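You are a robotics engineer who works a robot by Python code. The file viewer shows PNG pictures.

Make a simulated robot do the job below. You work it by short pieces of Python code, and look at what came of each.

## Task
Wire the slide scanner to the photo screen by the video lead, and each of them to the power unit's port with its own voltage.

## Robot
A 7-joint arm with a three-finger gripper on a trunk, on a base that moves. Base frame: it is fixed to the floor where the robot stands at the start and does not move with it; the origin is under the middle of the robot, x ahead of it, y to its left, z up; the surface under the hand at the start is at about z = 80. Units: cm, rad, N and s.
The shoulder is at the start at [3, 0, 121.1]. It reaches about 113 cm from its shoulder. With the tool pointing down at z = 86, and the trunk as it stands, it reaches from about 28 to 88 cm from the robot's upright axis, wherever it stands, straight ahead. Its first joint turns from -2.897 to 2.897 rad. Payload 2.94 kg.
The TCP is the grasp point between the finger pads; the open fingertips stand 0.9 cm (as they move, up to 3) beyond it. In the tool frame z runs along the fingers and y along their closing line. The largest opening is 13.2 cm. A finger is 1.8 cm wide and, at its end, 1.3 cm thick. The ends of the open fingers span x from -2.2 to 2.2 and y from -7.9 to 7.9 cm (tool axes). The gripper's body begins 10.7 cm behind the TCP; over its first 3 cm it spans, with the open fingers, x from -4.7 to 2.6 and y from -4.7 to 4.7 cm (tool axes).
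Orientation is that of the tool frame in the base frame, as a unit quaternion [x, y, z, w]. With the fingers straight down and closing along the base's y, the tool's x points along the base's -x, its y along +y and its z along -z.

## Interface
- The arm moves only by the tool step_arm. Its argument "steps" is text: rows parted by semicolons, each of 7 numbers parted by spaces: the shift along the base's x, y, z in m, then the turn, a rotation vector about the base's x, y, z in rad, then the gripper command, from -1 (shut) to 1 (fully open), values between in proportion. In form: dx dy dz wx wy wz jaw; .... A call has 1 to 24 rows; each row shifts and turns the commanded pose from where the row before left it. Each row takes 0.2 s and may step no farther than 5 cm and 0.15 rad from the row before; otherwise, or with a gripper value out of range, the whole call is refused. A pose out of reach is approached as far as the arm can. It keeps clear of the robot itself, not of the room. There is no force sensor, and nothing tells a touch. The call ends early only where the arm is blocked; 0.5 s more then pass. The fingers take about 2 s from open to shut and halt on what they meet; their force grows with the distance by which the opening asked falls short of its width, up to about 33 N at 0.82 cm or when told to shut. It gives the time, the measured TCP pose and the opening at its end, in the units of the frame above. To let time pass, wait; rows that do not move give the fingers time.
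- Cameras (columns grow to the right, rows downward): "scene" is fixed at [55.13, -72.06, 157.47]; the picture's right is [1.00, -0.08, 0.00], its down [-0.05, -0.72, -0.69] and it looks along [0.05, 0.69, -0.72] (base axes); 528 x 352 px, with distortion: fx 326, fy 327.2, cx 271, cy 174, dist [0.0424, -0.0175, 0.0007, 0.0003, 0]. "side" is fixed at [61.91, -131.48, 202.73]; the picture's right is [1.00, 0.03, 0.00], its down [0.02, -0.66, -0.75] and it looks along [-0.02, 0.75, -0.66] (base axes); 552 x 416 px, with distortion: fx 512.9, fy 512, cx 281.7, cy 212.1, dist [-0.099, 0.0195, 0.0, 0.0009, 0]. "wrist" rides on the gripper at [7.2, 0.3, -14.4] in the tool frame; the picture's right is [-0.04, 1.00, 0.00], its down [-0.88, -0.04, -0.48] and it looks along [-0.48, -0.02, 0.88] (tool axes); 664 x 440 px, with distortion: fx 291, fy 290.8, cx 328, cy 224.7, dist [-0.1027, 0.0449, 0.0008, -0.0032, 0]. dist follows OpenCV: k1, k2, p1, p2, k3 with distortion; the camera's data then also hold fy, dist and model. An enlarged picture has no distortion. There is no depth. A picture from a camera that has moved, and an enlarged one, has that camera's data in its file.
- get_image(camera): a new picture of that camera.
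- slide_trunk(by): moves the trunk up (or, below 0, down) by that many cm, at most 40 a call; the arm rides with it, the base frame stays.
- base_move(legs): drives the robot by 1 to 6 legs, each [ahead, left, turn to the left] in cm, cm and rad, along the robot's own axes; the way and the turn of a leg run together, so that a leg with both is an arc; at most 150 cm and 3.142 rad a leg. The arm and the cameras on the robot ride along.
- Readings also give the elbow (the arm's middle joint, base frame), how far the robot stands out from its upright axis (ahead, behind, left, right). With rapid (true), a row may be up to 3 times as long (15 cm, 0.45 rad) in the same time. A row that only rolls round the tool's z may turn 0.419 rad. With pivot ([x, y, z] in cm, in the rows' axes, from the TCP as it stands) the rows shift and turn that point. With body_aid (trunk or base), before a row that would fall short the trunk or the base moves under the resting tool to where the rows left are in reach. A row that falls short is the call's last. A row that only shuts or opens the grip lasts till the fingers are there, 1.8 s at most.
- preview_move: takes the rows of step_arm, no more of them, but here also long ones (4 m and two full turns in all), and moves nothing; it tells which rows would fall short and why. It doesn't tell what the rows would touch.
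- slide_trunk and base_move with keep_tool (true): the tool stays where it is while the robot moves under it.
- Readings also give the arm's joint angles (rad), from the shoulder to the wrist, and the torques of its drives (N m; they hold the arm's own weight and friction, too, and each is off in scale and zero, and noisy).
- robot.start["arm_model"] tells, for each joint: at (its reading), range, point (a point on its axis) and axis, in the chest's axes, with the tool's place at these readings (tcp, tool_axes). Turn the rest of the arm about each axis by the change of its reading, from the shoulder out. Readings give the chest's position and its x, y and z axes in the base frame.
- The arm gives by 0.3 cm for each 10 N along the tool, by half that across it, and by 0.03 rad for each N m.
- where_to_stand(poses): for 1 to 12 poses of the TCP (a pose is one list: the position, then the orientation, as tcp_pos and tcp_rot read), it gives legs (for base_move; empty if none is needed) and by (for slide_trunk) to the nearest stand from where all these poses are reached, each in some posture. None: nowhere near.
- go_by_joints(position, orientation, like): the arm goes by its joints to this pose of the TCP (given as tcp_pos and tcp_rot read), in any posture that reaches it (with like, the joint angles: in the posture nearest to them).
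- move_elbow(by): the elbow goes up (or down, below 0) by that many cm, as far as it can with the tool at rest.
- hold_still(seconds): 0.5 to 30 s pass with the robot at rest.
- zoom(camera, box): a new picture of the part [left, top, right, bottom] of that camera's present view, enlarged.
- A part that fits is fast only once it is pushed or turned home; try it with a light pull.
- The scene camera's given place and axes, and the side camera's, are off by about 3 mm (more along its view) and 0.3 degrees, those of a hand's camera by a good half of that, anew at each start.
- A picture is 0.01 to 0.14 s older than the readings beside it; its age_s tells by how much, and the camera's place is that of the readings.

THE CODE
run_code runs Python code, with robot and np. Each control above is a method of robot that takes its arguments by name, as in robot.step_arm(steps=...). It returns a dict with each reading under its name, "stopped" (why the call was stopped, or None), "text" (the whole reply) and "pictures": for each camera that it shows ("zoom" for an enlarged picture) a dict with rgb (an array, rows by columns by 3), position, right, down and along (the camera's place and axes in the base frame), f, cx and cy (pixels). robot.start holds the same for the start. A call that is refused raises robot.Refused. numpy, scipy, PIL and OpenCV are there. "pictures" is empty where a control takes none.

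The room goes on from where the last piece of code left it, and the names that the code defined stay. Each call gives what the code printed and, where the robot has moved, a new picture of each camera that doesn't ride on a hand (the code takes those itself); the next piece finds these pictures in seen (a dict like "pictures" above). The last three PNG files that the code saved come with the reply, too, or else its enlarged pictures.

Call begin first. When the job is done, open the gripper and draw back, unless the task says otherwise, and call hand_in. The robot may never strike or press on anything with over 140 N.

Request:
begin()

```text
The code runs in /workdir/runs/start0.
clock: 0.0
tcp_pos: [48.21, -12.56, 111.52]
tcp_rot: [0.0, 1.0, -0.001, -0.001]
gripper_width: 13.2
joint angles: [0.274, -0.002, 0.405, 1.881, 0.0, 0.855, -0.274]
joint torques: [0.22, -16.23, -19.01, -11.17, 0.07, 0.09, 0.05]
elbow: [15.22, -3.6, 162.38]
trunk travel left (down, up): [-27.5, 26.5]
robot x, y, heading: [-0.27, 0.02, -0.003]
stands out: [54.3, 27.0, 27.4, 27.0]
chest position: [0.35, -0.04, 121.0]
chest axes: [[1.0, 0.0, -0.0034], [0.0, 1.0, -0.0001], [0.0034, 0.0001, 1.0]]
at 0 s; pictures: scene, side
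```

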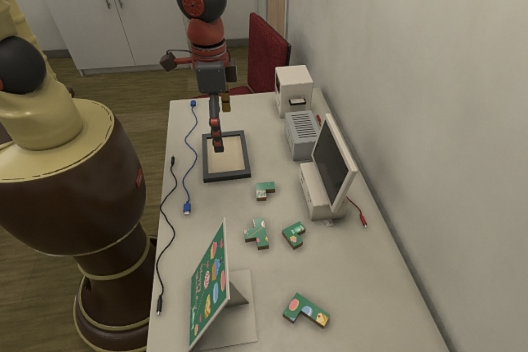

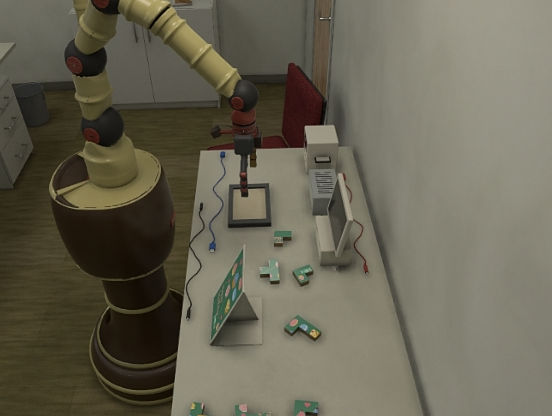

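```python
from PIL import Image
import json
print(robot.start.keys())
print(robot.start['text'] if 'text' in robot.start else '')
print(robot.start['arm_model'])
r=robot.get_image(camera='wrist')
print(r['text'])
def save(p,name,scale=1):
    im=Image.fromarray(p['rgb'].astype(np.uint8))
    if scale!=1: im=im.resize((int(im.width*scale),int(im.height*scale)),Image.LANCZOS)
    im.save(name)
save(r['pictures']['wrist'],'w.png',1.5)
print({k:v for k,v in r['pictures']['wrist'].items() if k!='rgb'})
z=robot.zoom(camera='scene',box=[240,50,400,240]); save(z['pictures']['zoom'],'z1.png')
print({k:v for k,v in z['pictures']['zoom'].items() if k!='rgb'}, z['pictures']['zoom']['rgb'].shape)
z=robot.zoom(camera='side',box=[260,110,400,290]); save(z['pictures']['zoom'],'z2.png')
```

```text
dict_keys(['stopped', 'text', 'clock', 'tcp_pos', 'tcp_rot', 'gripper_width', 'joint angles', 'joint torques', 'elbow', 'trunk travel left (down, up)', 'robot x, y, heading', 'stands out', 'chest position', 'chest axes', 'pictures', 'arm_model'])
clock: 0.0
tcp_pos: [48.21, -12.56, 111.52]
tcp_rot: [0.0, 1.0, -0.001, -0.001]
gripper_width: 13.2
joint angles: [0.274, -0.002, 0.405, 1.881, 0.0, 0.855, -0.274]
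joint torques: [0.22, -16.23, -19.01, -11.17, 0.07, 0.09, 0.05]
elbow: [15.22, -3.6, 162.38]
trunk travel left (down, up): [-27.5, 26.5]
robot x, y, heading: [-0.27, 0.02, -0.003]
stands out: [54.3, 27.0, 27.4, 27.0]
chest position: [0.35, -0.04, 121.0]
chest axes: [[1.0, 0.0, -0.0034], [0.0, 1.0, -0.0001], [0.0034, 0.0001, 1.0]]
{'at': [0.27402, -0.00087, 0.40457, 1.88129, 0.00087, 0.85451, -0.27454], 'range': [[-2.86234, 2.86234], [-1.46608, 2.05949], [-0.45379, 1.65806], [0.03491, 2.56563], [-2.86234, 2.86234], [-2.00713, 2.00713], [-3.00197, 3.00197]], 'point': [[2.64, -0.01, -17.68], [2.58, -0.01, 0.12], [2.49, -0.01, 22.48], [14.55, -3.42, 41.45], [26.8, -6.86, 35.98], [47.29, -12.6, 17.67], [47.33, -12.6, 10.67]], 'axis': [[0.0034, 0.0001, -1.0], [0.2706, 0.9627, 0.001], [0.2706, 0.9627, 0.001], [0.2706, 0.9627, 0.001], [0.7297, -0.2044, -0.6525], [0.2711, 0.9626, 0.0017], [0.0057, 0.0001, -1.0]], 'slides': [False, False, False, False, False, False, False], 'tcp': [47.44, -12.6, -9.13], 'tool_axes': [[-1.0, 0.0, -0.0057], [0.0, 1.0, 0.0001], [0.0057, 0.0001, -1.0]]}
taken
{'position': array([ 41.04, -12.25, 125.85]), 'right': array([ 0.0428,  0.9991, -0.0021]), 'down': array([ 0.8789, -0.0367,  0.4756]), 'along': array([ 0.475 , -0.0223, -0.8797]), 'f': 291.0, 'cx': 328.0, 'cy': 224.7, 'fy': 290.8, 'dist': array([-0.1027,  0.0449,  0.0008, -0.0032,  0.    ]), 'model': 'radial', 'age_s': 0.114}
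{'position': array([ 55.13, -72.06, 157.47]), 'right': array([ 0.9972, -0.0751,  0.    ]), 'down': array([-0.0541, -0.7188, -0.6931]), 'along': array([ 0.052 ,  0.6911, -0.7208]), 'f': 612.4, 'cx': 172.7, 'cy': 230.8, 'age_s': 0.11} (354, 528, 3)
at 0 s; pictures: w.png, z1.png, z2.png
```

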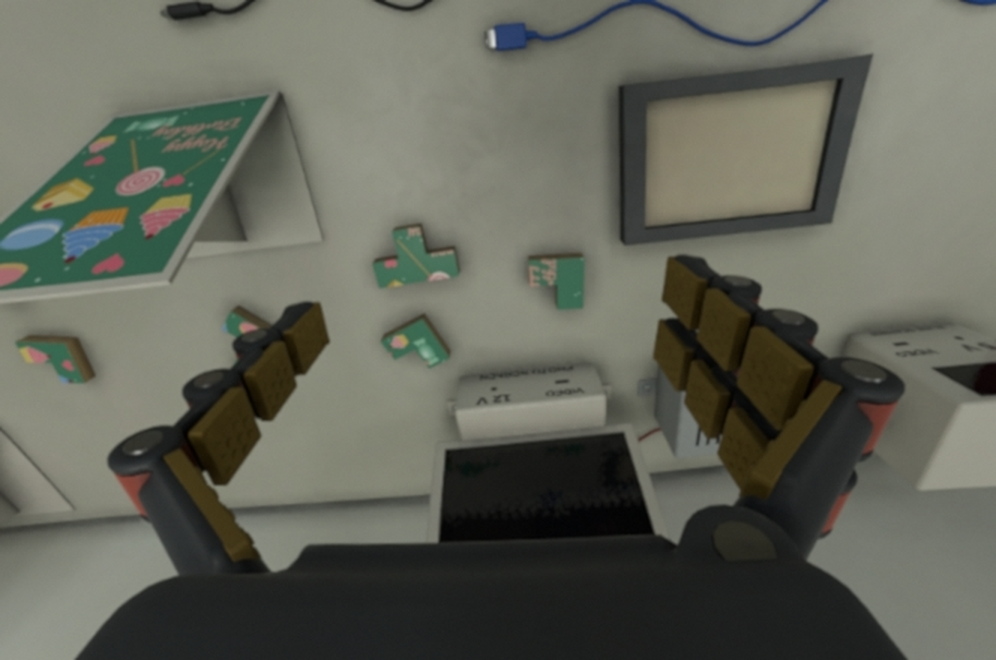

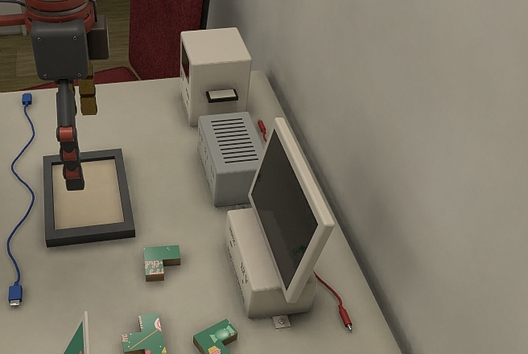

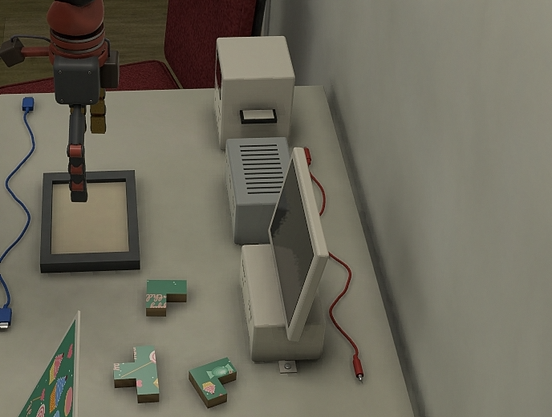

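```python
import cv2
from scipy.spatial.transform import Rotation as Rot
np.set_printoptions(precision=3,suppress=True,linewidth=160)
def camK(p):
    return np.array([[p['f'],0,p['cx']],[0,p.get('fy',p['f']),p['cy']],[0,0,1.]]), np.array(p.get('dist',np.zeros(5)),float)
def camR(p):
    M=np.array([p['right'],p['down'],p['along']],float)
    u,s,vt=np.linalg.svd(M); return u@vt
def ray(p,uv):
    K,d=camK(p)
    n=cv2.undistortPointsIter(np.array([[uv]],float),K,d,None,None,(cv2.TERM_CRITERIA_COUNT|cv2.TERM_CRITERIA_EPS,100,1e-9))[0,0]
    v=camR(p).T@np.array([n[0],n[1],1.]); return np.array(p['position'],float),v/np.linalg.norm(v)
def onplane(p,uv,val=80.,ax=2):
    o,v=ray(p,uv); return o+v*(val-o[ax])/v[ax]
def proj(p,X):
    K,d=camK(p); X=np.atleast_2d(np.array(X,float))
    Xc=(X-p['position'])@camR(p).T
    return cv2.projectPoints(Xc,np.zeros(3),np.zeros(3),K,d)[0][:,0].squeeze()
def tri(obs):
    A=np.zeros((3,3));b=np.zeros(3);rs=[]
    for p,uv in obs:
        o,v=ray(p,uv);M=np.eye(3)-np.outer(v,v);A+=M;b+=M@o;rs.append((o,M))
    X=np.linalg.solve(A,b)
    return X,np.array([np.linalg.norm(M@(X-o)) for o,M in rs])
S0=robot.start['pictures']['scene']; D0=robot.start['pictures']['side']; W0=r['pictures']['wrist']
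for n,uv in dict(blue1=(187,208),blue2=(193,103),blk1=(173,160),blk2=(159,304),red1=(363,219),red2=(319,119),frameA=(204,181),frameB=(251,177),frameC=(243,135),scr=(311,221),psu=(293,161),scan=(279,116),tabFL=(170,101),tabFR=(320,92),tabR=(452,349),tabL=(147,349),card=(226,345),card2=(191,349)).items():
    print(n,onplane(S0,uv,80.5))
print(tri([(S0,(187,208)),(D0,(212,247)),(W0,(510/1.5,37/1.5))]))
print(tri([(S0,(159,304)),(D0,(189,314)),(W0,(188/1.5,10/1.5))]))
print(tri([(S0,(225,219)),(D0,(245,246)),(W0,(280/1.5,92/1.5))]))
print(tri([(S0,(329,114)),(D0,(340,174))]))
z=robot.zoom(camera='scene',box=[140,85,260,225]); save(z['pictures']['zoom'],'z1.png')
z=robot.zoom(camera='scene',box=[130,220,260,340]); save(z['pictures']['zoom'],'z2.png')
z=robot.zoom(camera='wrist',box=[280,220,440,310]); save(z['pictures']['zoom'],'z3.png')
```

```text
blue1 [ 34.762 -10.297  80.5  ]
blue2 [31.674 44.481 80.5  ]
blk1 [27.915 10.821 80.5  ]
blk2 [ 31.235 -38.412  80.5  ]
red1 [ 85.777 -18.117  80.5  ]
red2 [81.566 29.89  80.5  ]
frameA [39.044  0.264 80.5  ]
frameB [54.11   0.885 80.5  ]
frameC [51.859 22.389 80.5  ]
scr [ 70.745 -17.735  80.5  ]
psu [68.614  7.278 80.5  ]
scan [66.203 33.028 80.5  ]
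tabFL [22.095 46.581 80.5  ]
tabFR [85.337 48.738 80.5  ]
tabR [ 95.35  -52.643  80.5  ]
tabL [ 30.304 -47.902  80.5  ]
card [ 47.131 -48.511  80.5  ]
card2 [ 39.673 -48.688  80.5  ]
(array([ 34.871, -10.426,  80.205]), array([0.316, 0.355, 0.378]))
(array([ 31.469, -38.615,  80.191]), array([0.417, 0.267, 0.306]))
(array([ 44.946, -25.293,  95.068]), array([2.851, 2.816, 5.581]))
(array([ 76.334,  -0.495, 104.553]), array([0.315, 0.315]))
at 0 s; pictures: z1.png, z2.png, z3.png
```

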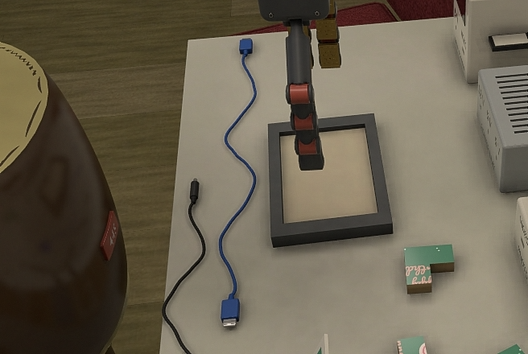

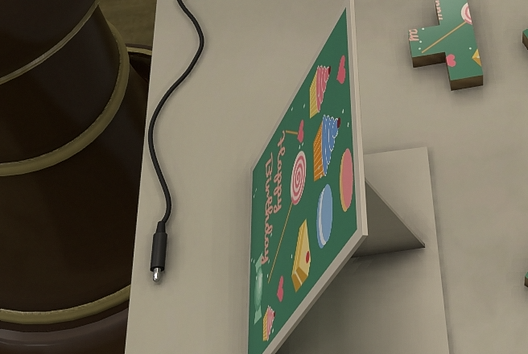

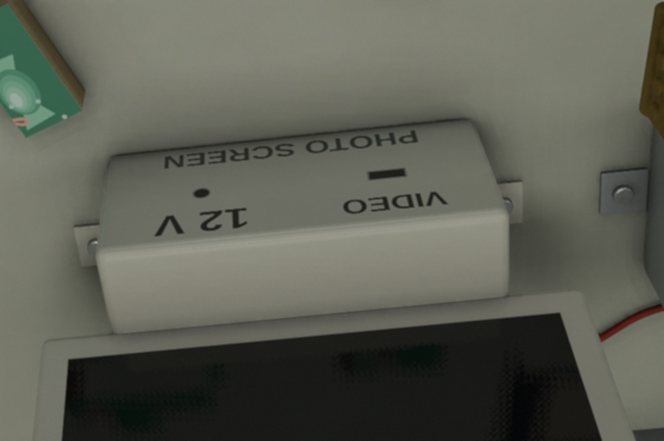

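```python
ST={'r':robot.start,'jaw':1.0}
def pose():
    r=ST['r']; return np.array(r['tcp_pos'],float),Rot.from_quat(r['tcp_rot'])
def show(r):
    print('t',r['clock'],'pos',r['tcp_pos'],'rot',r['tcp_rot'],'w',r['gripper_width'],'q',r['joint angles'],'stopped',r['stopped'])
RD=Rot.from_quat([0,1,0,0])
def ori(yaw=0,tilt=0,roll=0):
    # yaw: heading (deg) of tool -x ; tilt: fingers lean toward the heading; roll about heading axis
    return Rot.from_euler('z',yaw,degrees=True)*Rot.from_euler('x',roll,degrees=True)*Rot.from_euler('y',-tilt,degrees=True)*RD
def mkrows(p0,R0,p1,R1,jaw,step=3.0,astep=0.1):
    d=np.array(p1,float)-p0; w=(R1*R0.inv()).as_rotvec()
    n=max(1,int(np.ceil(max(np.linalg.norm(d)/step,np.linalg.norm(w)/astep))))
    return [list(d/100/n)+list(w/n)+[jaw] for _ in range(n)]
def txt(rows): return '; '.join(' '.join('%.6f'%v for v in r) for r in rows)
def runrows(rows,**kw):
    for i in range(0,len(rows),24):
        r=robot.step_arm(steps=txt(rows[i:i+24]),**kw); ST['r']=r
        if r['stopped']:
            print('STOPPED',r['text']); break
    return r
def move(p=None,R=None,jaw=None,step=3.0,astep=0.1,quiet=False,**kw):
    p0,R0=pose()
    if jaw is not None: ST['jaw']=jaw
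    p=p0 if p is None else np.array(p,float); R=R0 if R is None else R
    r=runrows(mkrows(p0,R0,p,R,ST['jaw'],step,astep),**kw)
    if not quiet:
        p1,R1=pose(); show(r); print('   err',p1-p,np.degrees((R1*R.inv()).as_rotvec()))
    return r
def prev(wps):
    p0,R0=pose(); rows=[]
    for p,R in wps:
        rows+=mkrows(p0,R0,p,R,ST['jaw'],400,6); p0,R0=np.array(p,float),R
    r=robot.preview_move(steps=txt(rows)); print(r['text'])
def wrist(name='w.png',scale=1.5):
    r=robot.get_image(camera='wrist'); p=r['pictures']['wrist']; p['tcp']=pose()
    if name: save(p,name,scale)
    return p
def zoom(cam,box,name=None,scale=1):
    p=robot.zoom(camera=cam,box=[int(round(b)) for b in box])['pictures']['zoom']; p['tcp']=pose()
    if name: save(p,name,scale)
    return p
prev([([52,10,104],ori(0,30))])
r=move([52,10,104],ori(0,30))
print(r['text'], r['pictures'].keys())
W1=wrist()
```

```text
every row is in reach
t 3.0 pos [51.68, 10.0, 104.24] rot [-0.001, 0.966, 0.001, 0.259] w 13.2 q [-0.272, -0.396, 1.011, 1.866, -0.721, 0.202, 0.944] stopped None
   err [-0.32  0.    0.24] [ 0.081 -0.018  0.14 ]
clock: 3.0
tcp_pos: [51.68, 10.0, 104.24]
tcp_rot: [-0.001, 0.966, 0.001, 0.259]
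gripper_width: 13.2
joint angles: [-0.272, -0.396, 1.011, 1.866, -0.721, 0.202, 0.944]
joint torques: [0.47, -11.14, -20.78, -10.9, -0.06, -0.84, 0.09]
elbow: [10.45, 2.06, 157.5]
joints allow a turn about the tool's z of: [2.443, -5.236]
trunk travel left (down, up): [-27.5, 26.5]
robot x, y, heading: [-0.27, 0.02, -0.003]
stands out: [54.0, 27.0, 27.6, 27.0]
chest position: [0.32, 0.19, 121.06]
chest axes: [[1.0, 0.0, -0.0024], [0.0, 1.0, -0.0014], [0.0024, 0.0014, 1.0]] dict_keys([])
at 3 s; pictures: scene, side, w.png
```

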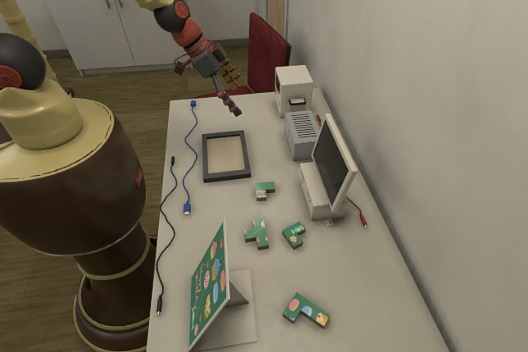

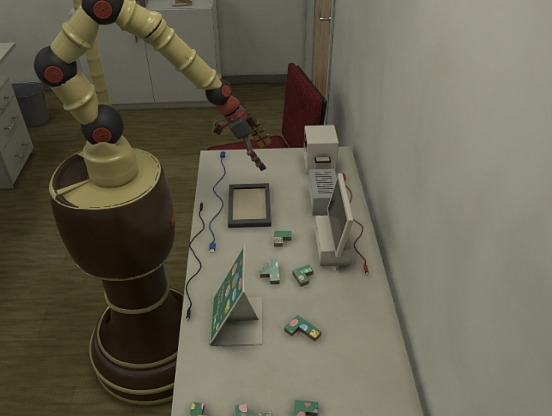

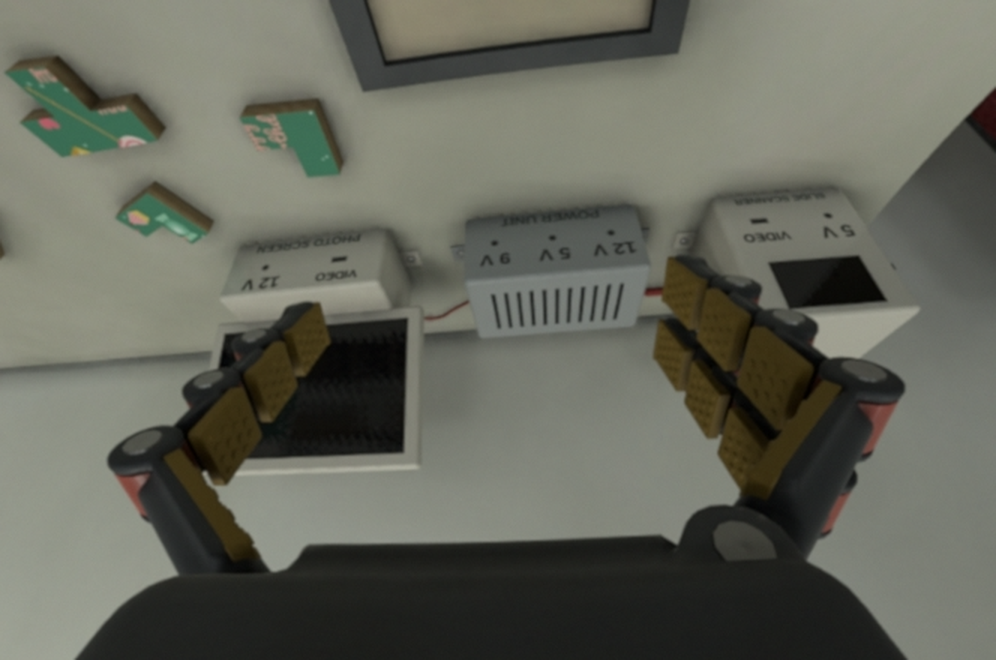

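```python
Z1a=zoom('wrist',[140,130,280,220],'z1.png')
Z1b=zoom('wrist',[300,115,440,205],'z2.png')
Z1c=zoom('wrist',[455,105,595,195],'z3.png')
print({k:v for k,v in Z1a.items() if k!='rgb'})
```

```text
{'position': array([ 38.29,  10.32, 113.01]), 'right': array([0.035, 0.999, 0.022]), 'down': array([ 0.523, -0.037,  0.851]), 'along': array([ 0.851, -0.018, -0.524]), 'f': 1312.5, 'cx': 880.7, 'cy': 453.8, 'age_s': 0.094, 'tcp': (array([ 51.68,  10.  , 104.24]), Rotation.from_matrix(array([[-0.866, -0.002,  0.5  ],
                            [-0.001,  1.   ,  0.002],
                            [-0.5  ,  0.001, -0.866]])))}
at 3 s; pictures: z1.png, z2.png, z3.png
```

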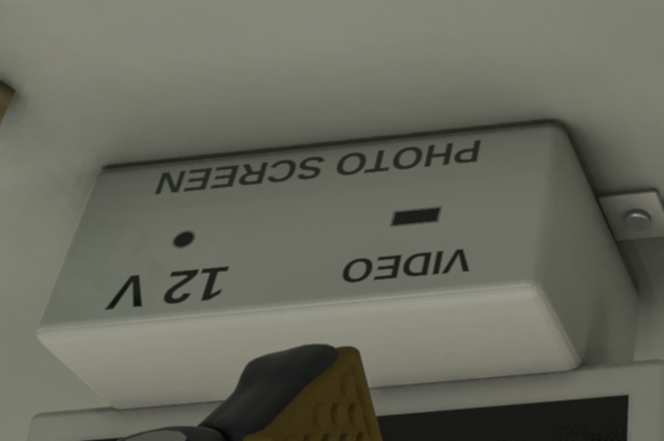

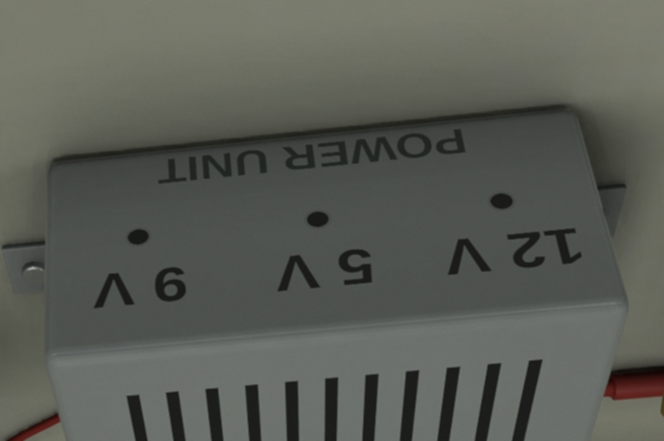

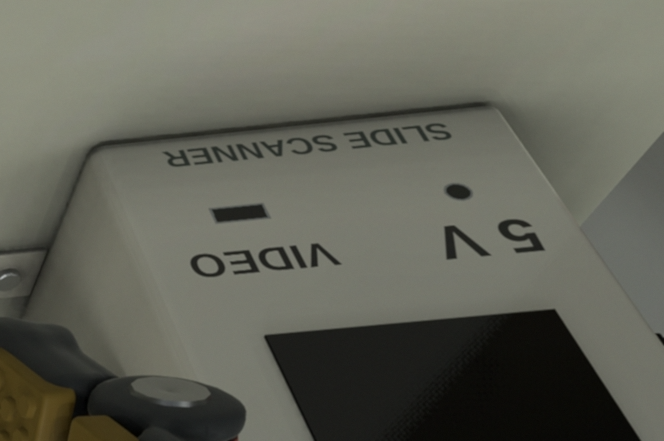

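```python
Z0a=z['pictures']['zoom']
print(tri([(Z0a,(387,175)),(Z1a,(416,216))]), tri([(Z0a,(202,193)),(Z1a,(184,239))]))
def onface(p,uv,P0=np.array([68.9,-5,84]),n=np.array([np.cos(0.1),np.sin(0.1),0])):
    o,v=ray(p,uv); return o+v*((P0-o)@n)/(v@n)
for n,p,uv in [('S12',Z1a,(184,239)),('SV',Z1a,(416,216)),('P9',Z1b,(138,237)),('P5',Z1b,(317,219)),('P12',Z1b,(501,201)),('CV',Z1c,(240,213)),('C5',Z1c,(459,192))]:
    print(n,onplane(p,uv,84))
r=move([56,12,92],ori(5,30))
W2=wrist()
```

```text
(array([70.244, -5.372, 83.53 ]), array([0.004, 0.004])) (array([ 70.876, -13.367,  83.528]), array([0.021, 0.021]))
S12 [ 70.383 -12.989  84.   ]
SV [69.74  -5.121 84.   ]
P9 [68.538 10.14  84.   ]
P5 [68.083 15.56  84.   ]
P12 [67.648 21.003 84.   ]
CV [66.525 34.91  84.   ]
C5 [66.026 41.385 84.   ]
t 4.5 pos [56.02, 12.17, 92.01] rot [-0.04, 0.966, 0.009, 0.256] w 13.2 q [-0.271, -0.347, 1.499, 1.405, -0.932, 0.119, 1.093] stopped None
   err [0.02 0.17 0.01] [-0.204  0.306 -0.305]
at 5 s; pictures: scene, side, w.png
```

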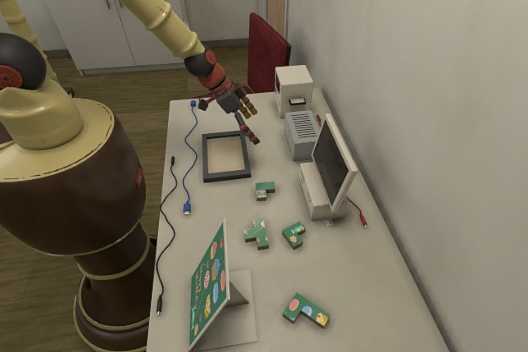

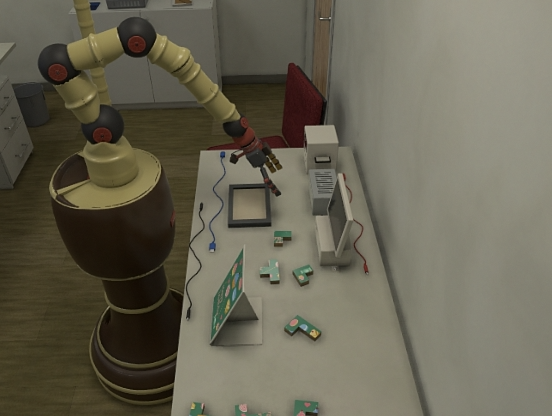

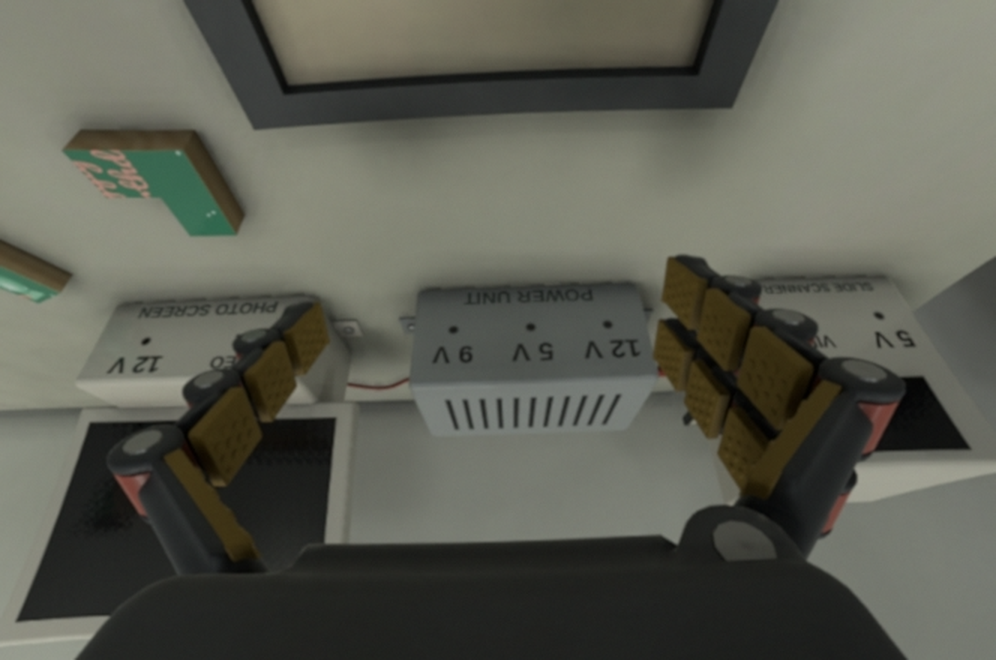

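```python
from scipy import ndimage as ndi
PORT=dict(S12=[70.88,-13.37,83.53],SV=[70.24,-5.37,83.53],P9=[69.0,10.15,83.53],P5=[68.55,15.65,83.53],P12=[68.1,21.15,83.53],CV=[67,35.3,83.53],C5=[66.5,41.9,83.53])
PORT={k:np.array(v) for k,v in PORT.items()}
OBS=[]
def zoomat(p,X,half=(55,37),cam='wrist',name=None):
    u,v=proj(p,X); H,W=p['rgb'].shape[:2]
    u=np.clip(u,half[0],W-half[0]); v=np.clip(v,half[1],H-half[1])
    return zoom(cam,[u-half[0],v-half[1],u+half[0],v+half[1]],name)
def blob(zp,X,rad=45):
    u,v=proj(zp,X); g=zp['rgb'].astype(float).mean(2); g=ndi.gaussian_filter(g,1.0)
    H,W=g.shape
    if not(30<u<W-30 and 30<v<H-30): return None
    yy,xx=np.mgrid[:H,:W]; m=(xx-u)**2+(yy-v)**2<(2*rad)**2
    bg=np.percentile(g[m],60); lo=np.percentile(g[m],0.5); th=(bg+lo)/2
    lab,n=ndi.label(g<th); best=None
    for i in range(1,n+1):
        mm=lab==i; a=mm.sum()
        if a<60 or a>9000: continue
        c=np.array([xx[mm].mean(),yy[mm].mean()]); d=np.hypot(*(c-[u,v]))
        cnt=cv2.findContours(mm.astype(np.uint8),cv2.RETR_EXTERNAL,cv2.CHAIN_APPROX_NONE)[0][0]
        sol=a/max(1,cv2.contourArea(cv2.convexHull(cnt)))
        if d<rad and sol>0.93 and (best is None or d<best[0]): best=(d,c,a)
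    return best
def survey(names=None):
    p=wrist(None); tiles=[]
    for k in (names or PORT):
        u,v=proj(p,PORT[k])
        if not(20<u<644 and 20<v<350) or (PORT[k]-p['position'])@p['along']<0: continue
        zp=zoomat(p,PORT[k]); b=blob(zp,PORT[k])
        im=zp['rgb'].copy(); uv=proj(zp,PORT[k])
        if b:
            OBS.append((k,zp,b[1])); cv2.drawMarker(im,tuple(int(round(x)) for x in b[1]),(255,0,0),0,12,1)
            print(k,'off',b[1]-uv,'area',b[2])
        t=cv2.getRectSubPix(im,(160,120),tuple(float(x) for x in uv)); cv2.putText(t,k,(2,12),0,0.45,(255,255,0),1); tiles.append(t)
    while len(tiles)<7: tiles.append(np.zeros((120,160,3),np.uint8))
    return np.hstack(tiles)
T=[survey()]
move([57,-5,93],ori(5,20)); T.append(survey())
move([58,-4,96],ori(5,0)); T.append(survey())
move([57,14,96],ori(5,0)); T.append(survey())
move([55,34,96],ori(5,0)); T.append(survey())
move([55,34,91],ori(5,20)); T.append(survey())
Image.fromarray(np.vstack(T)).save('t.png'); W3=wrist()
```

```text
S12 off [-11.468  10.336] area 744
P9 off [-6.977  9.839] area 855
P5 off [-4.122  9.603] area 860
P12 off [-0.693  9.544] area 845
C5 off [7.178 5.728] area 827
t 6.8 pos [57.3, -5.3, 92.92] rot [-0.046, 0.984, 0.01, 0.175] w 13.2 q [0.14, 0.541, 0.079, 2.199, -1.274, -0.089, 1.056] stopped None
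   err [ 0.3  -0.3  -0.08] [ 0.22  -0.159  0.389]
S12 off [-1.699  5.689] area 805
SV off [0.962 4.678] area 2116
P12 off [14.929  1.625] area 574
t 9.6 pos [57.33, -4.57, 93.79] rot [-0.045, 0.992, 0.007, 0.117] w 13.2 q [0.113, 0.653, -0.168, 2.25, -2.854, -0.18, 2.662] stopped None
   err [-0.67 -0.57 -2.21] [  1.39  -13.391   0.194]
S12 off [-6.125  5.845] area 721
SV off [-3.746  4.931] area 1911
t 10.2 pos [57.36, -4.22, 93.77] rot [-0.043, 0.993, 0.01, 0.114] w 13.2 q [0.106, 0.656, -0.168, 2.244, -2.855, -0.19, 2.674] stopped None
   err [  0.36 -18.22  -2.23] [  1.718 -13.023  -0.041]
S12 off [-6.67   6.451] area 724
SV off [-4.867  6.544] area 1902
t 10.9 pos [57.3, -3.32, 93.81] rot [-0.044, 0.992, 0.01, 0.114] w 13.2 q [0.089, 0.653, -0.164, 2.248, -2.871, -0.185, 2.704] stopped None
   err [  2.3  -37.32  -2.19] [  1.719 -13.035   0.079]
S12 off [-11.382   5.287] area 721
SV off [-9.184  4.749] area 1895
P9 off [ 10.935 -14.343] area 117
t 11.8 pos [56.99, 0.37, 93.37] rot [-0.043, 0.992, 0.013, 0.118] w 13.2 q [0.014, 0.646, -0.152, 2.258, -2.876, -0.154, 2.786] stopped None
   err [  1.99 -33.63   2.37] [0.331 6.447 0.121]
S12 off [-33.658  10.347] area 66
SV off [-10.977  -0.428] area 1922
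P9 off [-6.594  0.064] area 686
CV off [1.07  0.574] area 1816
at 12 s; pictures: scene, side, t.png, w.png
```

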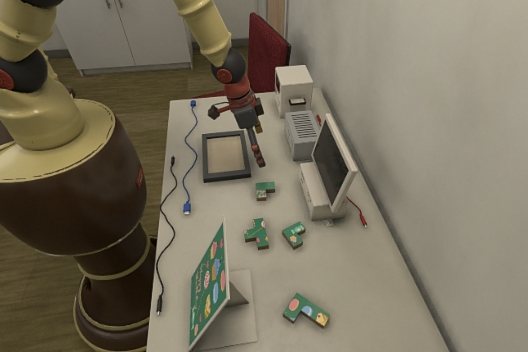

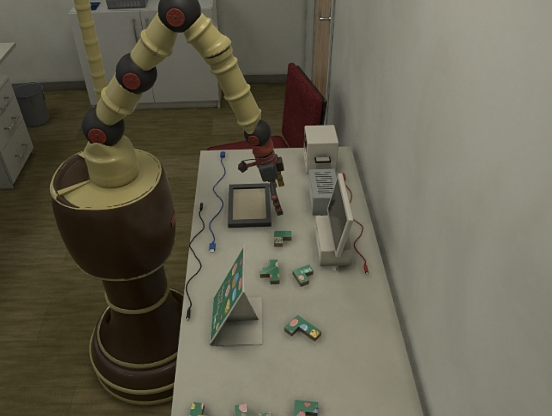

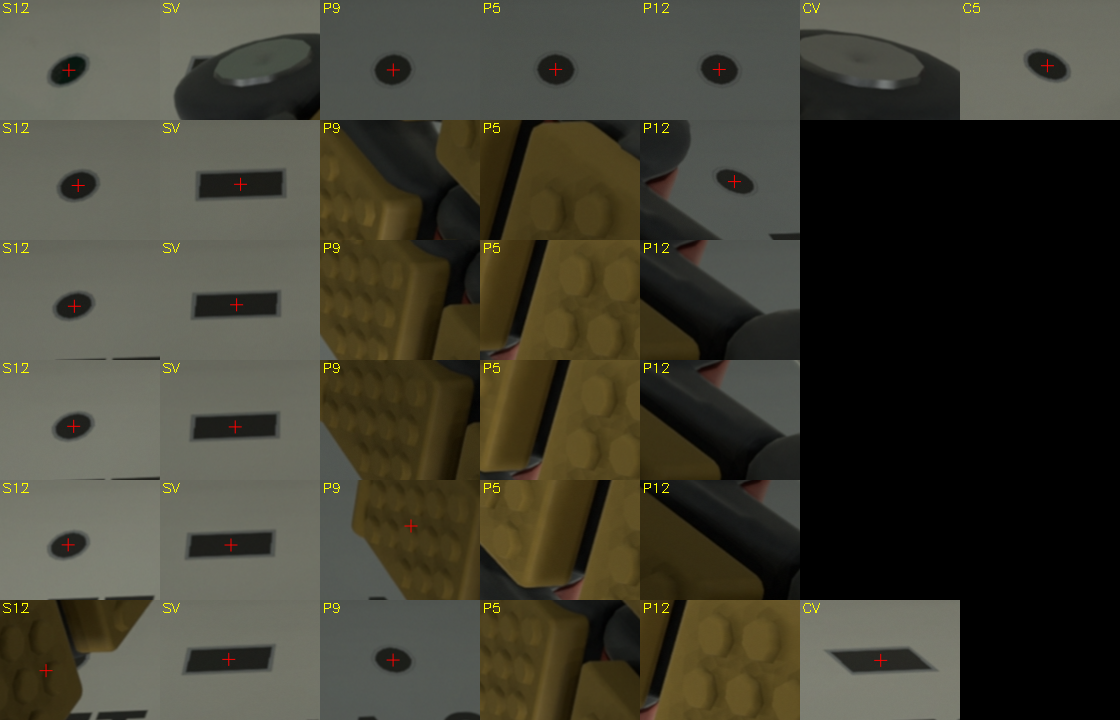

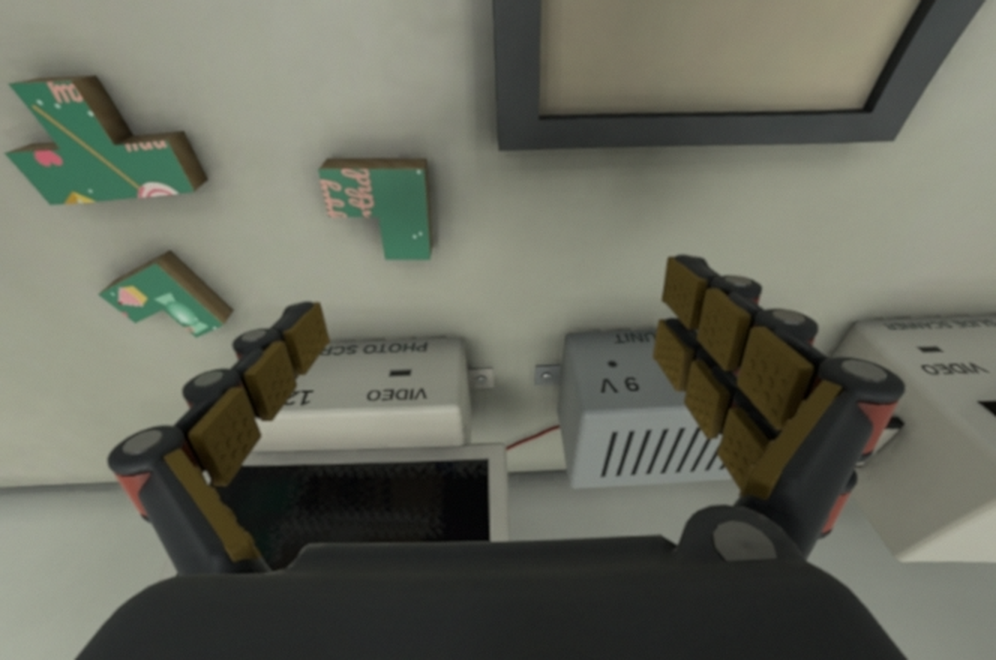

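```python
print(ST['r']['text'])
AM=robot.start['arm_model']
def chest(r=None):
    r=r or ST['r']; return np.array(r['chest position'],float),np.array(r['chest axes'],float).T
def fk(q,ch=None,full=False):
    c,C=ch or chest()
    R=np.eye(3); t=np.zeros(3); pts=[]
    for i in range(7):
        a=np.array(AM['axis'][i]);a=a/np.linalg.norm(a);p=np.array(AM['point'][i])
        pts.append(c+C@(R@p+t))
        Ri=Rot.from_rotvec(a*(q[i]-AM['at'][i])).as_matrix()
        t=R@(p-Ri@p)+t; R=R@Ri
    P=c+C@(R@np.array(AM['tcp'])+t); M=C@R@np.array(AM['tool_axes']).T
    return (P,Rot.from_matrix(M),np.array(pts)) if full else (P,Rot.from_matrix(M))
from scipy.optimize import least_squares
RG=np.array(AM['range'])
def ik(p,R,q0,ch=None,w=0.02):
    q0=np.clip(np.array(q0,float),RG[:,0]+.011,RG[:,1]-.011)
    def f(q):
        P,M=fk(q,ch); return np.r_[P-p,30*(M*R.inv()).as_rotvec(),w*(q-q0)]
    s=least_squares(f,q0,bounds=(RG[:,0]+.01,RG[:,1]-.01)); return s.x,np.linalg.norm(s.fun[:6])
q=np.array(ST['r']['joint angles']); print(fk(q)[0],fk(q)[1].as_quat(),pose()[0])
prev([([54,0.4,100],pose()[1]),([45,0.4,110],pose()[1])])
# drop false detections
OBS=[o for i,o in enumerate(OBS) if not (np.linalg.norm(o[2]-proj(o[1],PORT[o[0]]))>17)]
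print(len(OBS),[o[0] for o in OBS])
```

```text
clock: 11.8
tcp_pos: [56.99, 0.37, 93.37]
tcp_rot: [-0.043, 0.992, 0.013, 0.118]
gripper_width: 13.2
joint angles: [0.014, 0.646, -0.152, 2.258, -2.876, -0.154, 2.786]
joint torques: [0.32, -23.1, -15.95, -7.11, -0.06, 0.45, 0.15]
elbow: [30.48, -0.28, 156.64]
out of reach, approached as far as the arm can: row 2 (row 2: joint 5 at its end (1 is at the shoulder); short by 1.7 cm and 0.0 rad)
joints allow a turn about the tool's z of: [0.175, -5.76]
trunk travel left (down, up): [-27.5, 26.5]
robot x, y, heading: [-0.27, 0.02, -0.003]
stands out: [58.9, 27.0, 27.5, 27.0]
chest position: [0.52, 0.1, 120.78]
chest axes: [[1.0, -0.0001, -0.0047], [0.0001, 1.0, -0.0008], [0.0047, 0.0008, 1.0]]
[56.697  0.393 93.767] [-0.042  0.992  0.013  0.12 ] [56.99  0.37 93.37]
would fall short: row 1, 2 (row 1: joint 5 at its end (1 is at the shoulder); short by 5.5 cm and 0.0 rad; another posture of the arm reaches the last pose; with body_aid the robot looks for a place from which the rows are in reach)
17 ['S12', 'P9', 'P5', 'P12', 'C5', 'S12', 'SV', 'P12', 'S12', 'SV', 'S12', 'SV', 'S12', 'SV', 'SV', 'P9', 'CV']
at 12 s; pictures: scene, side
```

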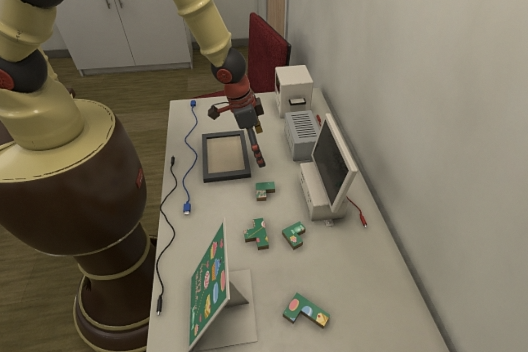

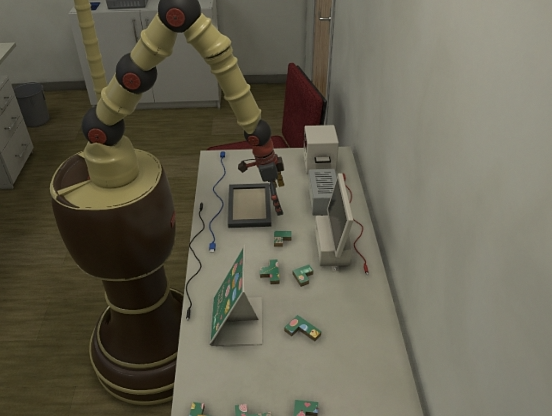

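```python
def jpath(qa,qb,n=10):
    for s in np.linspace(0,1,n+1):
        P,M=fk(qa+(qb-qa)*s); print('%.1f'%s,P,M.as_matrix()[:,2])
qa=np.array(ST['r']['joint angles'])
qb,e=ik(np.array([50,8,104]),ori(5,0),[0,-0.2,0.8,1.7,0,0.85,0]); print(qb,e)
jpath(qa,qb)
P=np.array([fk(qa+(qb-qa)*s)[0] for s in np.linspace(0,1,30)])
if P[:,0].max()<60 and P[:,2].min()>91:
    r=robot.go_by_joints(position=[50,8,104],orientation=list(ori(5,0).as_quat()),like=list(qb)); ST['r']=r; show(r)
def runrows(rows,**kw):
    for i in range(0,len(rows),24):
        r=robot.step_arm(steps=txt(rows[i:i+24]),**kw); ST['r']=r
        if r['stopped'] or 'out of reach' in r['text'] or 'short by' in r['text']:
            print('STOPPED',r['text']); raise RuntimeError('short/blocked')
    return r
```

```text
[-0.167 -0.108  0.829  1.637  0.001  0.782  0.079] 4.077872129076042e-06
0.0 [56.697  0.393 93.767] [ 0.238  0.036 -0.971]
0.1 [60.616  1.156 96.3  ] [ 0.367  0.033 -0.93 ]
0.2 [63.704  0.758 98.936] [ 0.47  -0.015 -0.882]
0.3 [ 65.585  -0.467 101.349] [ 0.533 -0.093 -0.841]
0.4 [ 66.064  -2.035 103.247] [ 0.547 -0.185 -0.816]
0.5 [ 65.144  -3.389 104.436] [ 0.513 -0.268 -0.815]
0.6 [ 63.015  -3.971 104.872] [ 0.438 -0.322 -0.839]
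0.7 [ 60.012  -3.315 104.688] [ 0.333 -0.33  -0.883]
0.8 [ 56.558  -1.117 104.184] [ 0.215 -0.279 -0.936]
0.9 [ 53.09    2.708 103.79 ] [ 0.099 -0.167 -0.981]
1.0 [ 50.   8. 104.] [-0.  0. -1.]
at 12 s; pictures: none, as the robot has not moved
```

```python
r=robot.slide_trunk(by=14); ST['r']=r; show(r)
qa=np.array(ST['r']['joint angles'])
qb,e=ik(np.array([44,8,118]),ori(5,0),[0,-0.3,0.8,1.7,0,0.85,0]); print(qb,e)
jpath(qa,qb,5)
r=robot.go_by_joints(position=[44,8,118],orientation=list(ori(5,0).as_quat()),like=list(qb)); ST['r']=r; show(r)
r=robot.slide_trunk(by=-14); ST['r']=r; print(r['text'])
W4=wrist()
```

```text
t 14.0 pos [57.08, 0.48, 107.47] rot [-0.043, 0.992, 0.012, 0.121] w 13.2 q [0.012, 0.644, -0.15, 2.265, -2.866, -0.143, 2.775] stopped None
[-0.191 -0.277  0.894  1.773  0.001  0.75   0.103] 5.7703270147609765e-06
0.0 [ 56.692   0.525 107.651] [ 0.241  0.035 -0.97 ]
0.2 [ 62.151   1.102 113.174] [ 0.461 -0.014 -0.887]
0.4 [ 63.136  -1.362 117.593] [ 0.533 -0.174 -0.828]
0.6 [ 58.976  -3.129 119.255] [ 0.429 -0.304 -0.851]
0.8 [ 51.542  -0.503 118.523] [ 0.214 -0.264 -0.94 ]
1.0 [ 44.   8. 118.] [-0.  0. -1.]
t 18.9 pos [43.94, 7.94, 118.01] rot [-0.043, 0.999, -0.002, 0.003] w 13.2 q [-0.192, 0.442, -0.478, 2.531, -0.009, 0.639, 0.112] stopped None
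clock: 21.2
tcp_pos: [43.98, 8.06, 104.12]
tcp_rot: [-0.044, 0.999, -0.001, -0.001]
gripper_width: 13.2
joint angles: [-0.192, 0.447, -0.48, 2.525, 0.0, 0.648, 0.103]
joint torques: [0.36, -16.72, -12.22, -9.54, 0.02, -0.05, 0.05]
elbow: [15.93, 2.36, 161.51]
trunk travel left (down, up): [-25.2, 28.8]
robot x, y, heading: [-0.27, 0.02, -0.003]
stands out: [50.0, 27.0, 27.6, 27.0]
chest position: [0.46, 0.11, 118.74]
chest axes: [[1.0, 0.0, -0.0034], [0.0, 1.0, -0.0015], [0.0034, 0.0015, 1.0]]
at 21 s; pictures: scene, side, w.png
```

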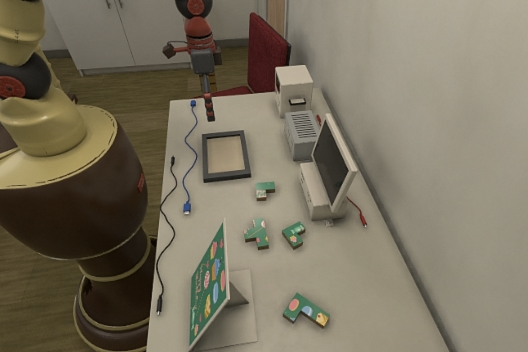

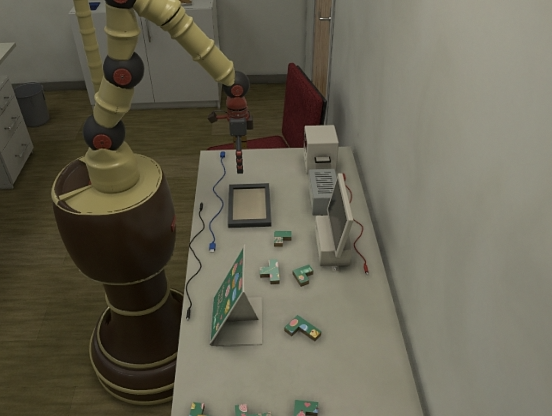

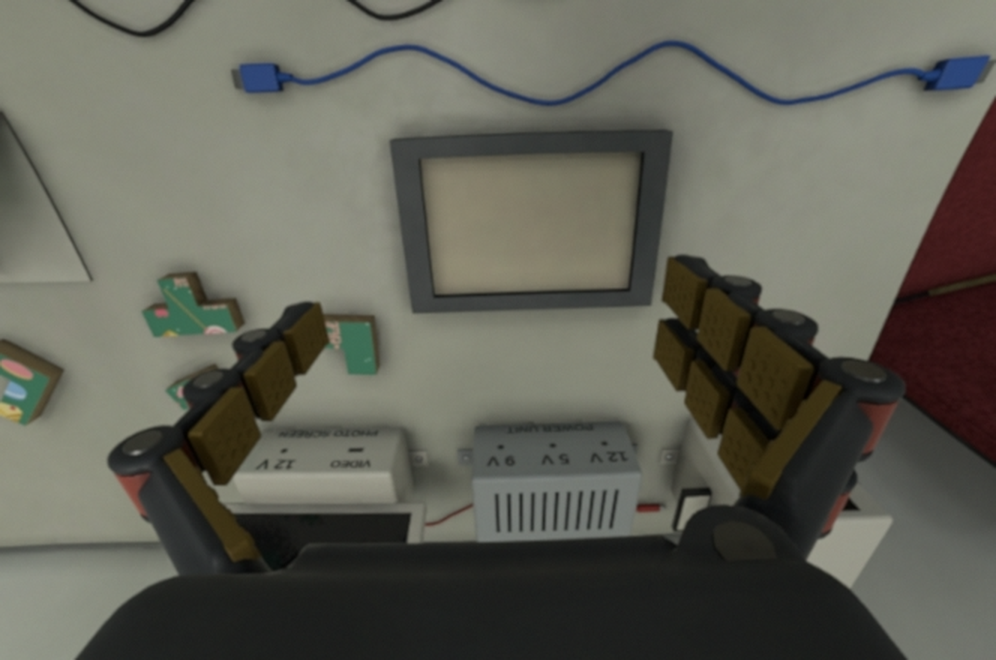

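```python
T=[survey()]
r=robot.move_elbow(by=-4); ST['r']=r; show(r); print(r['text'])
move([57,14,97],ori(5,0)); T.append(survey())
move([55,36,97],ori(5,0)); T.append(survey())
move([55,38,91],ori(5,15)); T.append(survey())
Image.fromarray(np.vstack(T)).save('t.png'); W5=wrist()
```

```text
S12 off [-0.652  1.297] area 310
SV off [-0.806  0.414] area 816
P9 off [-1.07  -1.456] area 312
P5 off [-0.609 -1.775] area 305
P12 off [ 0.084 -1.765] area 303
t 23.8 pos [44.02, 8.1, 104.0] rot [-0.044, 0.999, -0.001, -0.002] w 13.2 q [-0.192, 0.41, -0.48, 2.508, 0.0, 0.703, 0.105] stopped None
clock: 23.8
tcp_pos: [44.02, 8.1, 104.0]
tcp_rot: [-0.044, 0.999, -0.001, -0.002]
gripper_width: 13.2
joint angles: [-0.192, 0.41, -0.48, 2.508, 0.0, 0.703, 0.105]
joint torques: [0.3, -15.88, -12.41, -10.06, 0.07, 0.04, 0.05]
elbow: [14.32, 2.29, 159.98]
trunk travel left (down, up): [-23.2, 30.8]
robot x, y, heading: [-0.27, 0.02, -0.003]
stands out: [50.0, 27.0, 27.6, 27.0]
chest position: [0.38, 0.12, 116.68]
chest axes: [[1.0, 0.0, -0.0035], [0.0, 1.0, -0.0015], [0.0035, 0.0015, 1.0]]
t 26.0 pos [57.14, 14.07, 96.98] rot [-0.044, 0.999, 0.0, 0.002] w 13.2 q [-0.253, 0.749, -0.422, 2.147, 0.0, 0.656, 0.164] stopped None
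   err [ 0.14  0.07 -0.02] [ 0.01  -0.229  0.044]
S12 off [-6.741  0.031] area 466
P9 off [-4.625 -2.035] area 497
P5 off [-2.645 -2.439] area 499
P12 off [-0.219 -2.281] area 496
t 28.6 pos [54.66, 35.87, 96.75] rot [-0.044, 0.999, 0.001, 0.001] w 13.2 q [-0.607, 0.853, -0.379, 1.913, 0.0, 0.745, 0.518] stopped None
   err [-0.34 -0.13 -0.25] [ 0.119 -0.109  0.044]
P9 off [-14.339  -9.437] area 424
CV off [-15.943 -11.072] area 1418
C5 off [-17.428 -12.287] area 554
t 29.6 pos [55.02, 38.03, 90.95] rot [-0.04, 0.991, 0.005, 0.128] w 13.2 q [-0.691, 0.871, -0.323, 2.026, -0.405, 0.377, 0.977] stopped None
   err [ 0.02  0.03 -0.05] [-0.042  0.279 -0.38 ]
P9 off [-10.753   5.409] area 736
P5 off [-11.787   6.043] area 726
CV off [-18.86    6.325] area 2391
C5 off [-20.656   5.804] area 950
at 30 s; pictures: scene, side, t.png, w.png
```

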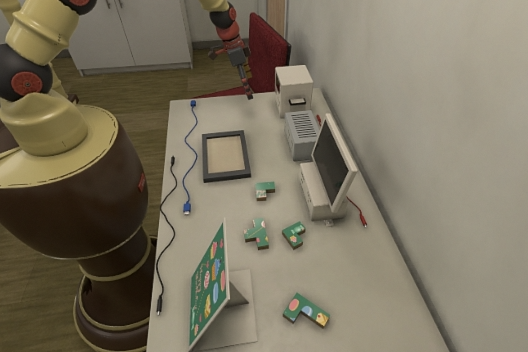

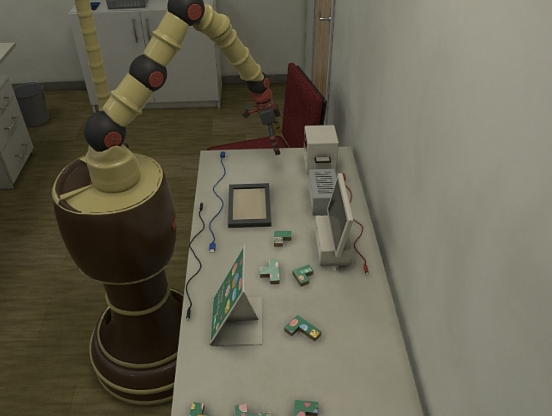

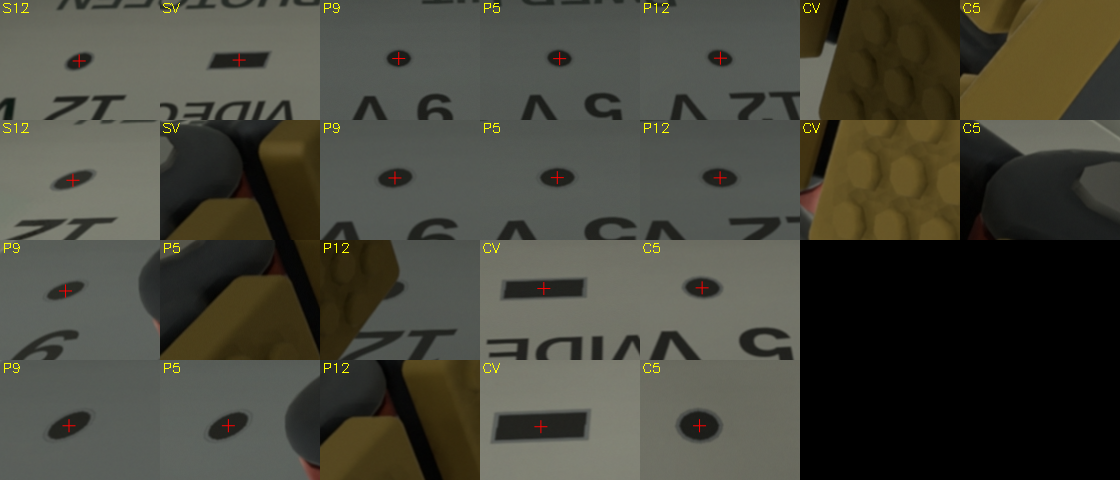

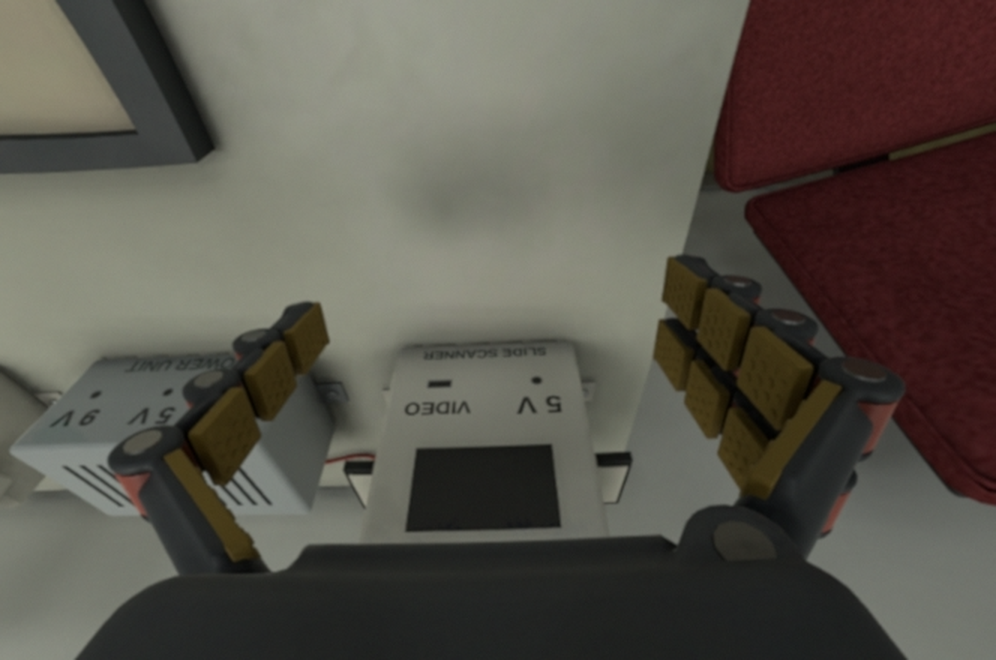

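```python
def vkey(p): return tuple(np.round(p['position'],2))
seenk=set()
for k,p,uv in OBS:
    if vkey(p) in seenk: continue
    seenk.add(vkey(p)); P,R=p['tcp']
    print(R.inv().apply(p['position']-P), np.degrees((R.inv()*Rot.from_matrix(camR(p).T)).as_rotvec()))
def corr(p,he):
    Rc=camR(p); q=dict(p); R2=Rot.from_rotvec(he[3:6]).as_matrix()@Rc
    q['position']=np.array(p['position'])+Rc.T@he[:3]; q['right'],q['down'],q['along']=R2; return q
def bundle(OBS,sp=0.05,sr=0.0015,verbose=True):
    names=list(PORT); views=sorted({vkey(p) for k,p,uv in OBS}); nv=len(views)
    def f(x):
        he=x[:6]; X=x[6:6+3*len(names)].reshape(-1,3); V=x[6+3*len(names):].reshape(-1,6); res=[]
        for k,p,uv in OBS:
            q=corr(p,he+V[views.index(vkey(p))]); Xc=camR(q)@(X[names.index(k)]-q['position'])
            res+=list((Xc[:2]/Xc[2]*p['f']+[p['cx'],p['cy']]-uv)/0.6)
        return np.r_[res,he[:3]/0.2,he[3:]/0.0035,(V/np.r_[[sp]*3,[sr]*3]).ravel()]
    x0=np.r_[np.zeros(6),np.array([PORT[k] for k in names]).ravel(),np.zeros(6*nv)]
    s=least_squares(f,x0,loss='soft_l1',f_scale=2); x=s.x
    cov=np.linalg.inv(s.jac.T@s.jac); sd=np.sqrt(np.diag(cov))
    X=x[6:6+3*len(names)].reshape(-1,3)
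    if verbose:
        print('he',x[:3],np.degrees(x[3:6]),'sd',sd[:3],np.degrees(sd[3:6]))
        for i,k in enumerate(names): print(k,X[i],sd[6+3*i:9+3*i])
        print('res',np.round(s.fun[:2*len(OBS)]*0.6,1)); V=x[6+3*len(names):].reshape(-1,6); print(np.c_[V[:,:3],np.degrees(V[:,3:])])
    return x[:6],dict(zip(names,X))
HE,PX=bundle(OBS)
```

```text
[  7.412   0.222 -14.33 ] [-22.009 -22.958  90.351]
[  7.261   0.345 -14.344] [-21.908 -22.989  90.42 ]
[  7.17    0.112 -14.446] [-21.856 -22.968  90.372]
[  7.099   0.256 -14.375] [-21.742 -22.85   90.437]
[  7.248   0.088 -14.414] [-21.792 -22.933  90.37 ]
[  7.182   0.31  -14.411] [-21.851 -22.948  90.465]
[  7.11    0.286 -14.386] [-21.966 -22.885  90.236]
[  7.135   0.281 -14.419] [-22.097 -22.912  90.378]
[  7.28    0.352 -14.525] [-22.009 -22.939  90.403]
[  7.132   0.258 -14.426] [-21.927 -22.779  90.513]
he [-0.008 -0.147 -0.141] [0.097 0.117 0.02 ] sd [0.2   0.126 0.132] [0.171 0.097 0.087]
S12 [ 70.617 -13.51   83.797] [0.158 0.208 0.145]
SV [69.967 -5.52  83.79 ] [0.154 0.208 0.14 ]
P9 [68.664  9.953 83.817] [0.137 0.209 0.129]
P5 [68.2   15.441 83.83 ] [0.136 0.21  0.128]
P12 [67.743 20.928 83.839] [0.137 0.21  0.134]
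CV [66.58  34.897 83.852] [0.147 0.208 0.141]
C5 [66.025 41.384 83.874] [0.151 0.208 0.151]
res [ 0.1  0.2 -0.  -0.3  0.  -0.1 -0.1 -0.1 -0.   0.3  0.1 -0.  -0.2 -0.   0.   0.1  0.  -0.2 -0.   0.1 -0.1  0.2  0.2 -0.2 -0.  -0.   0.1  0.   0.   0.2  0.1
  0.   0.  -0.1 -0.2 -0.2 -0.1 -0.1 -0.1  0.1  0.1  0.1  0.2 -0.   0.1  0.   0.  -0.1 -0.1  0.1 -0.1 -0.   0.2  0.1 -0.2  0.1  0.  -0.  -0.2  0.1 -0.  -0.1
  0.2  0.   0.  -0.2]
[[-0.008 -0.011 -0.052  0.     0.023 -0.112]
 [-0.005 -0.011  0.049 -0.018  0.005 -0.032]
 [ 0.015 -0.05  -0.072 -0.055  0.096  0.057]
 [-0.043  0.015  0.008  0.023  0.062 -0.076]
 [ 0.046  0.035 -0.018  0.06  -0.092  0.109]
 [ 0.047 -0.008  0.003 -0.013 -0.078 -0.   ]
 [-0.001 -0.01   0.005 -0.017 -0.003 -0.025]
 [ 0.01  -0.025 -0.01  -0.039 -0.007  0.021]
 [-0.023  0.062  0.039  0.094 -0.02   0.065]
 [-0.037 -0.001  0.029 -0.007  0.032 -0.005]]
at 30 s; pictures: none, as the robot has not moved
```

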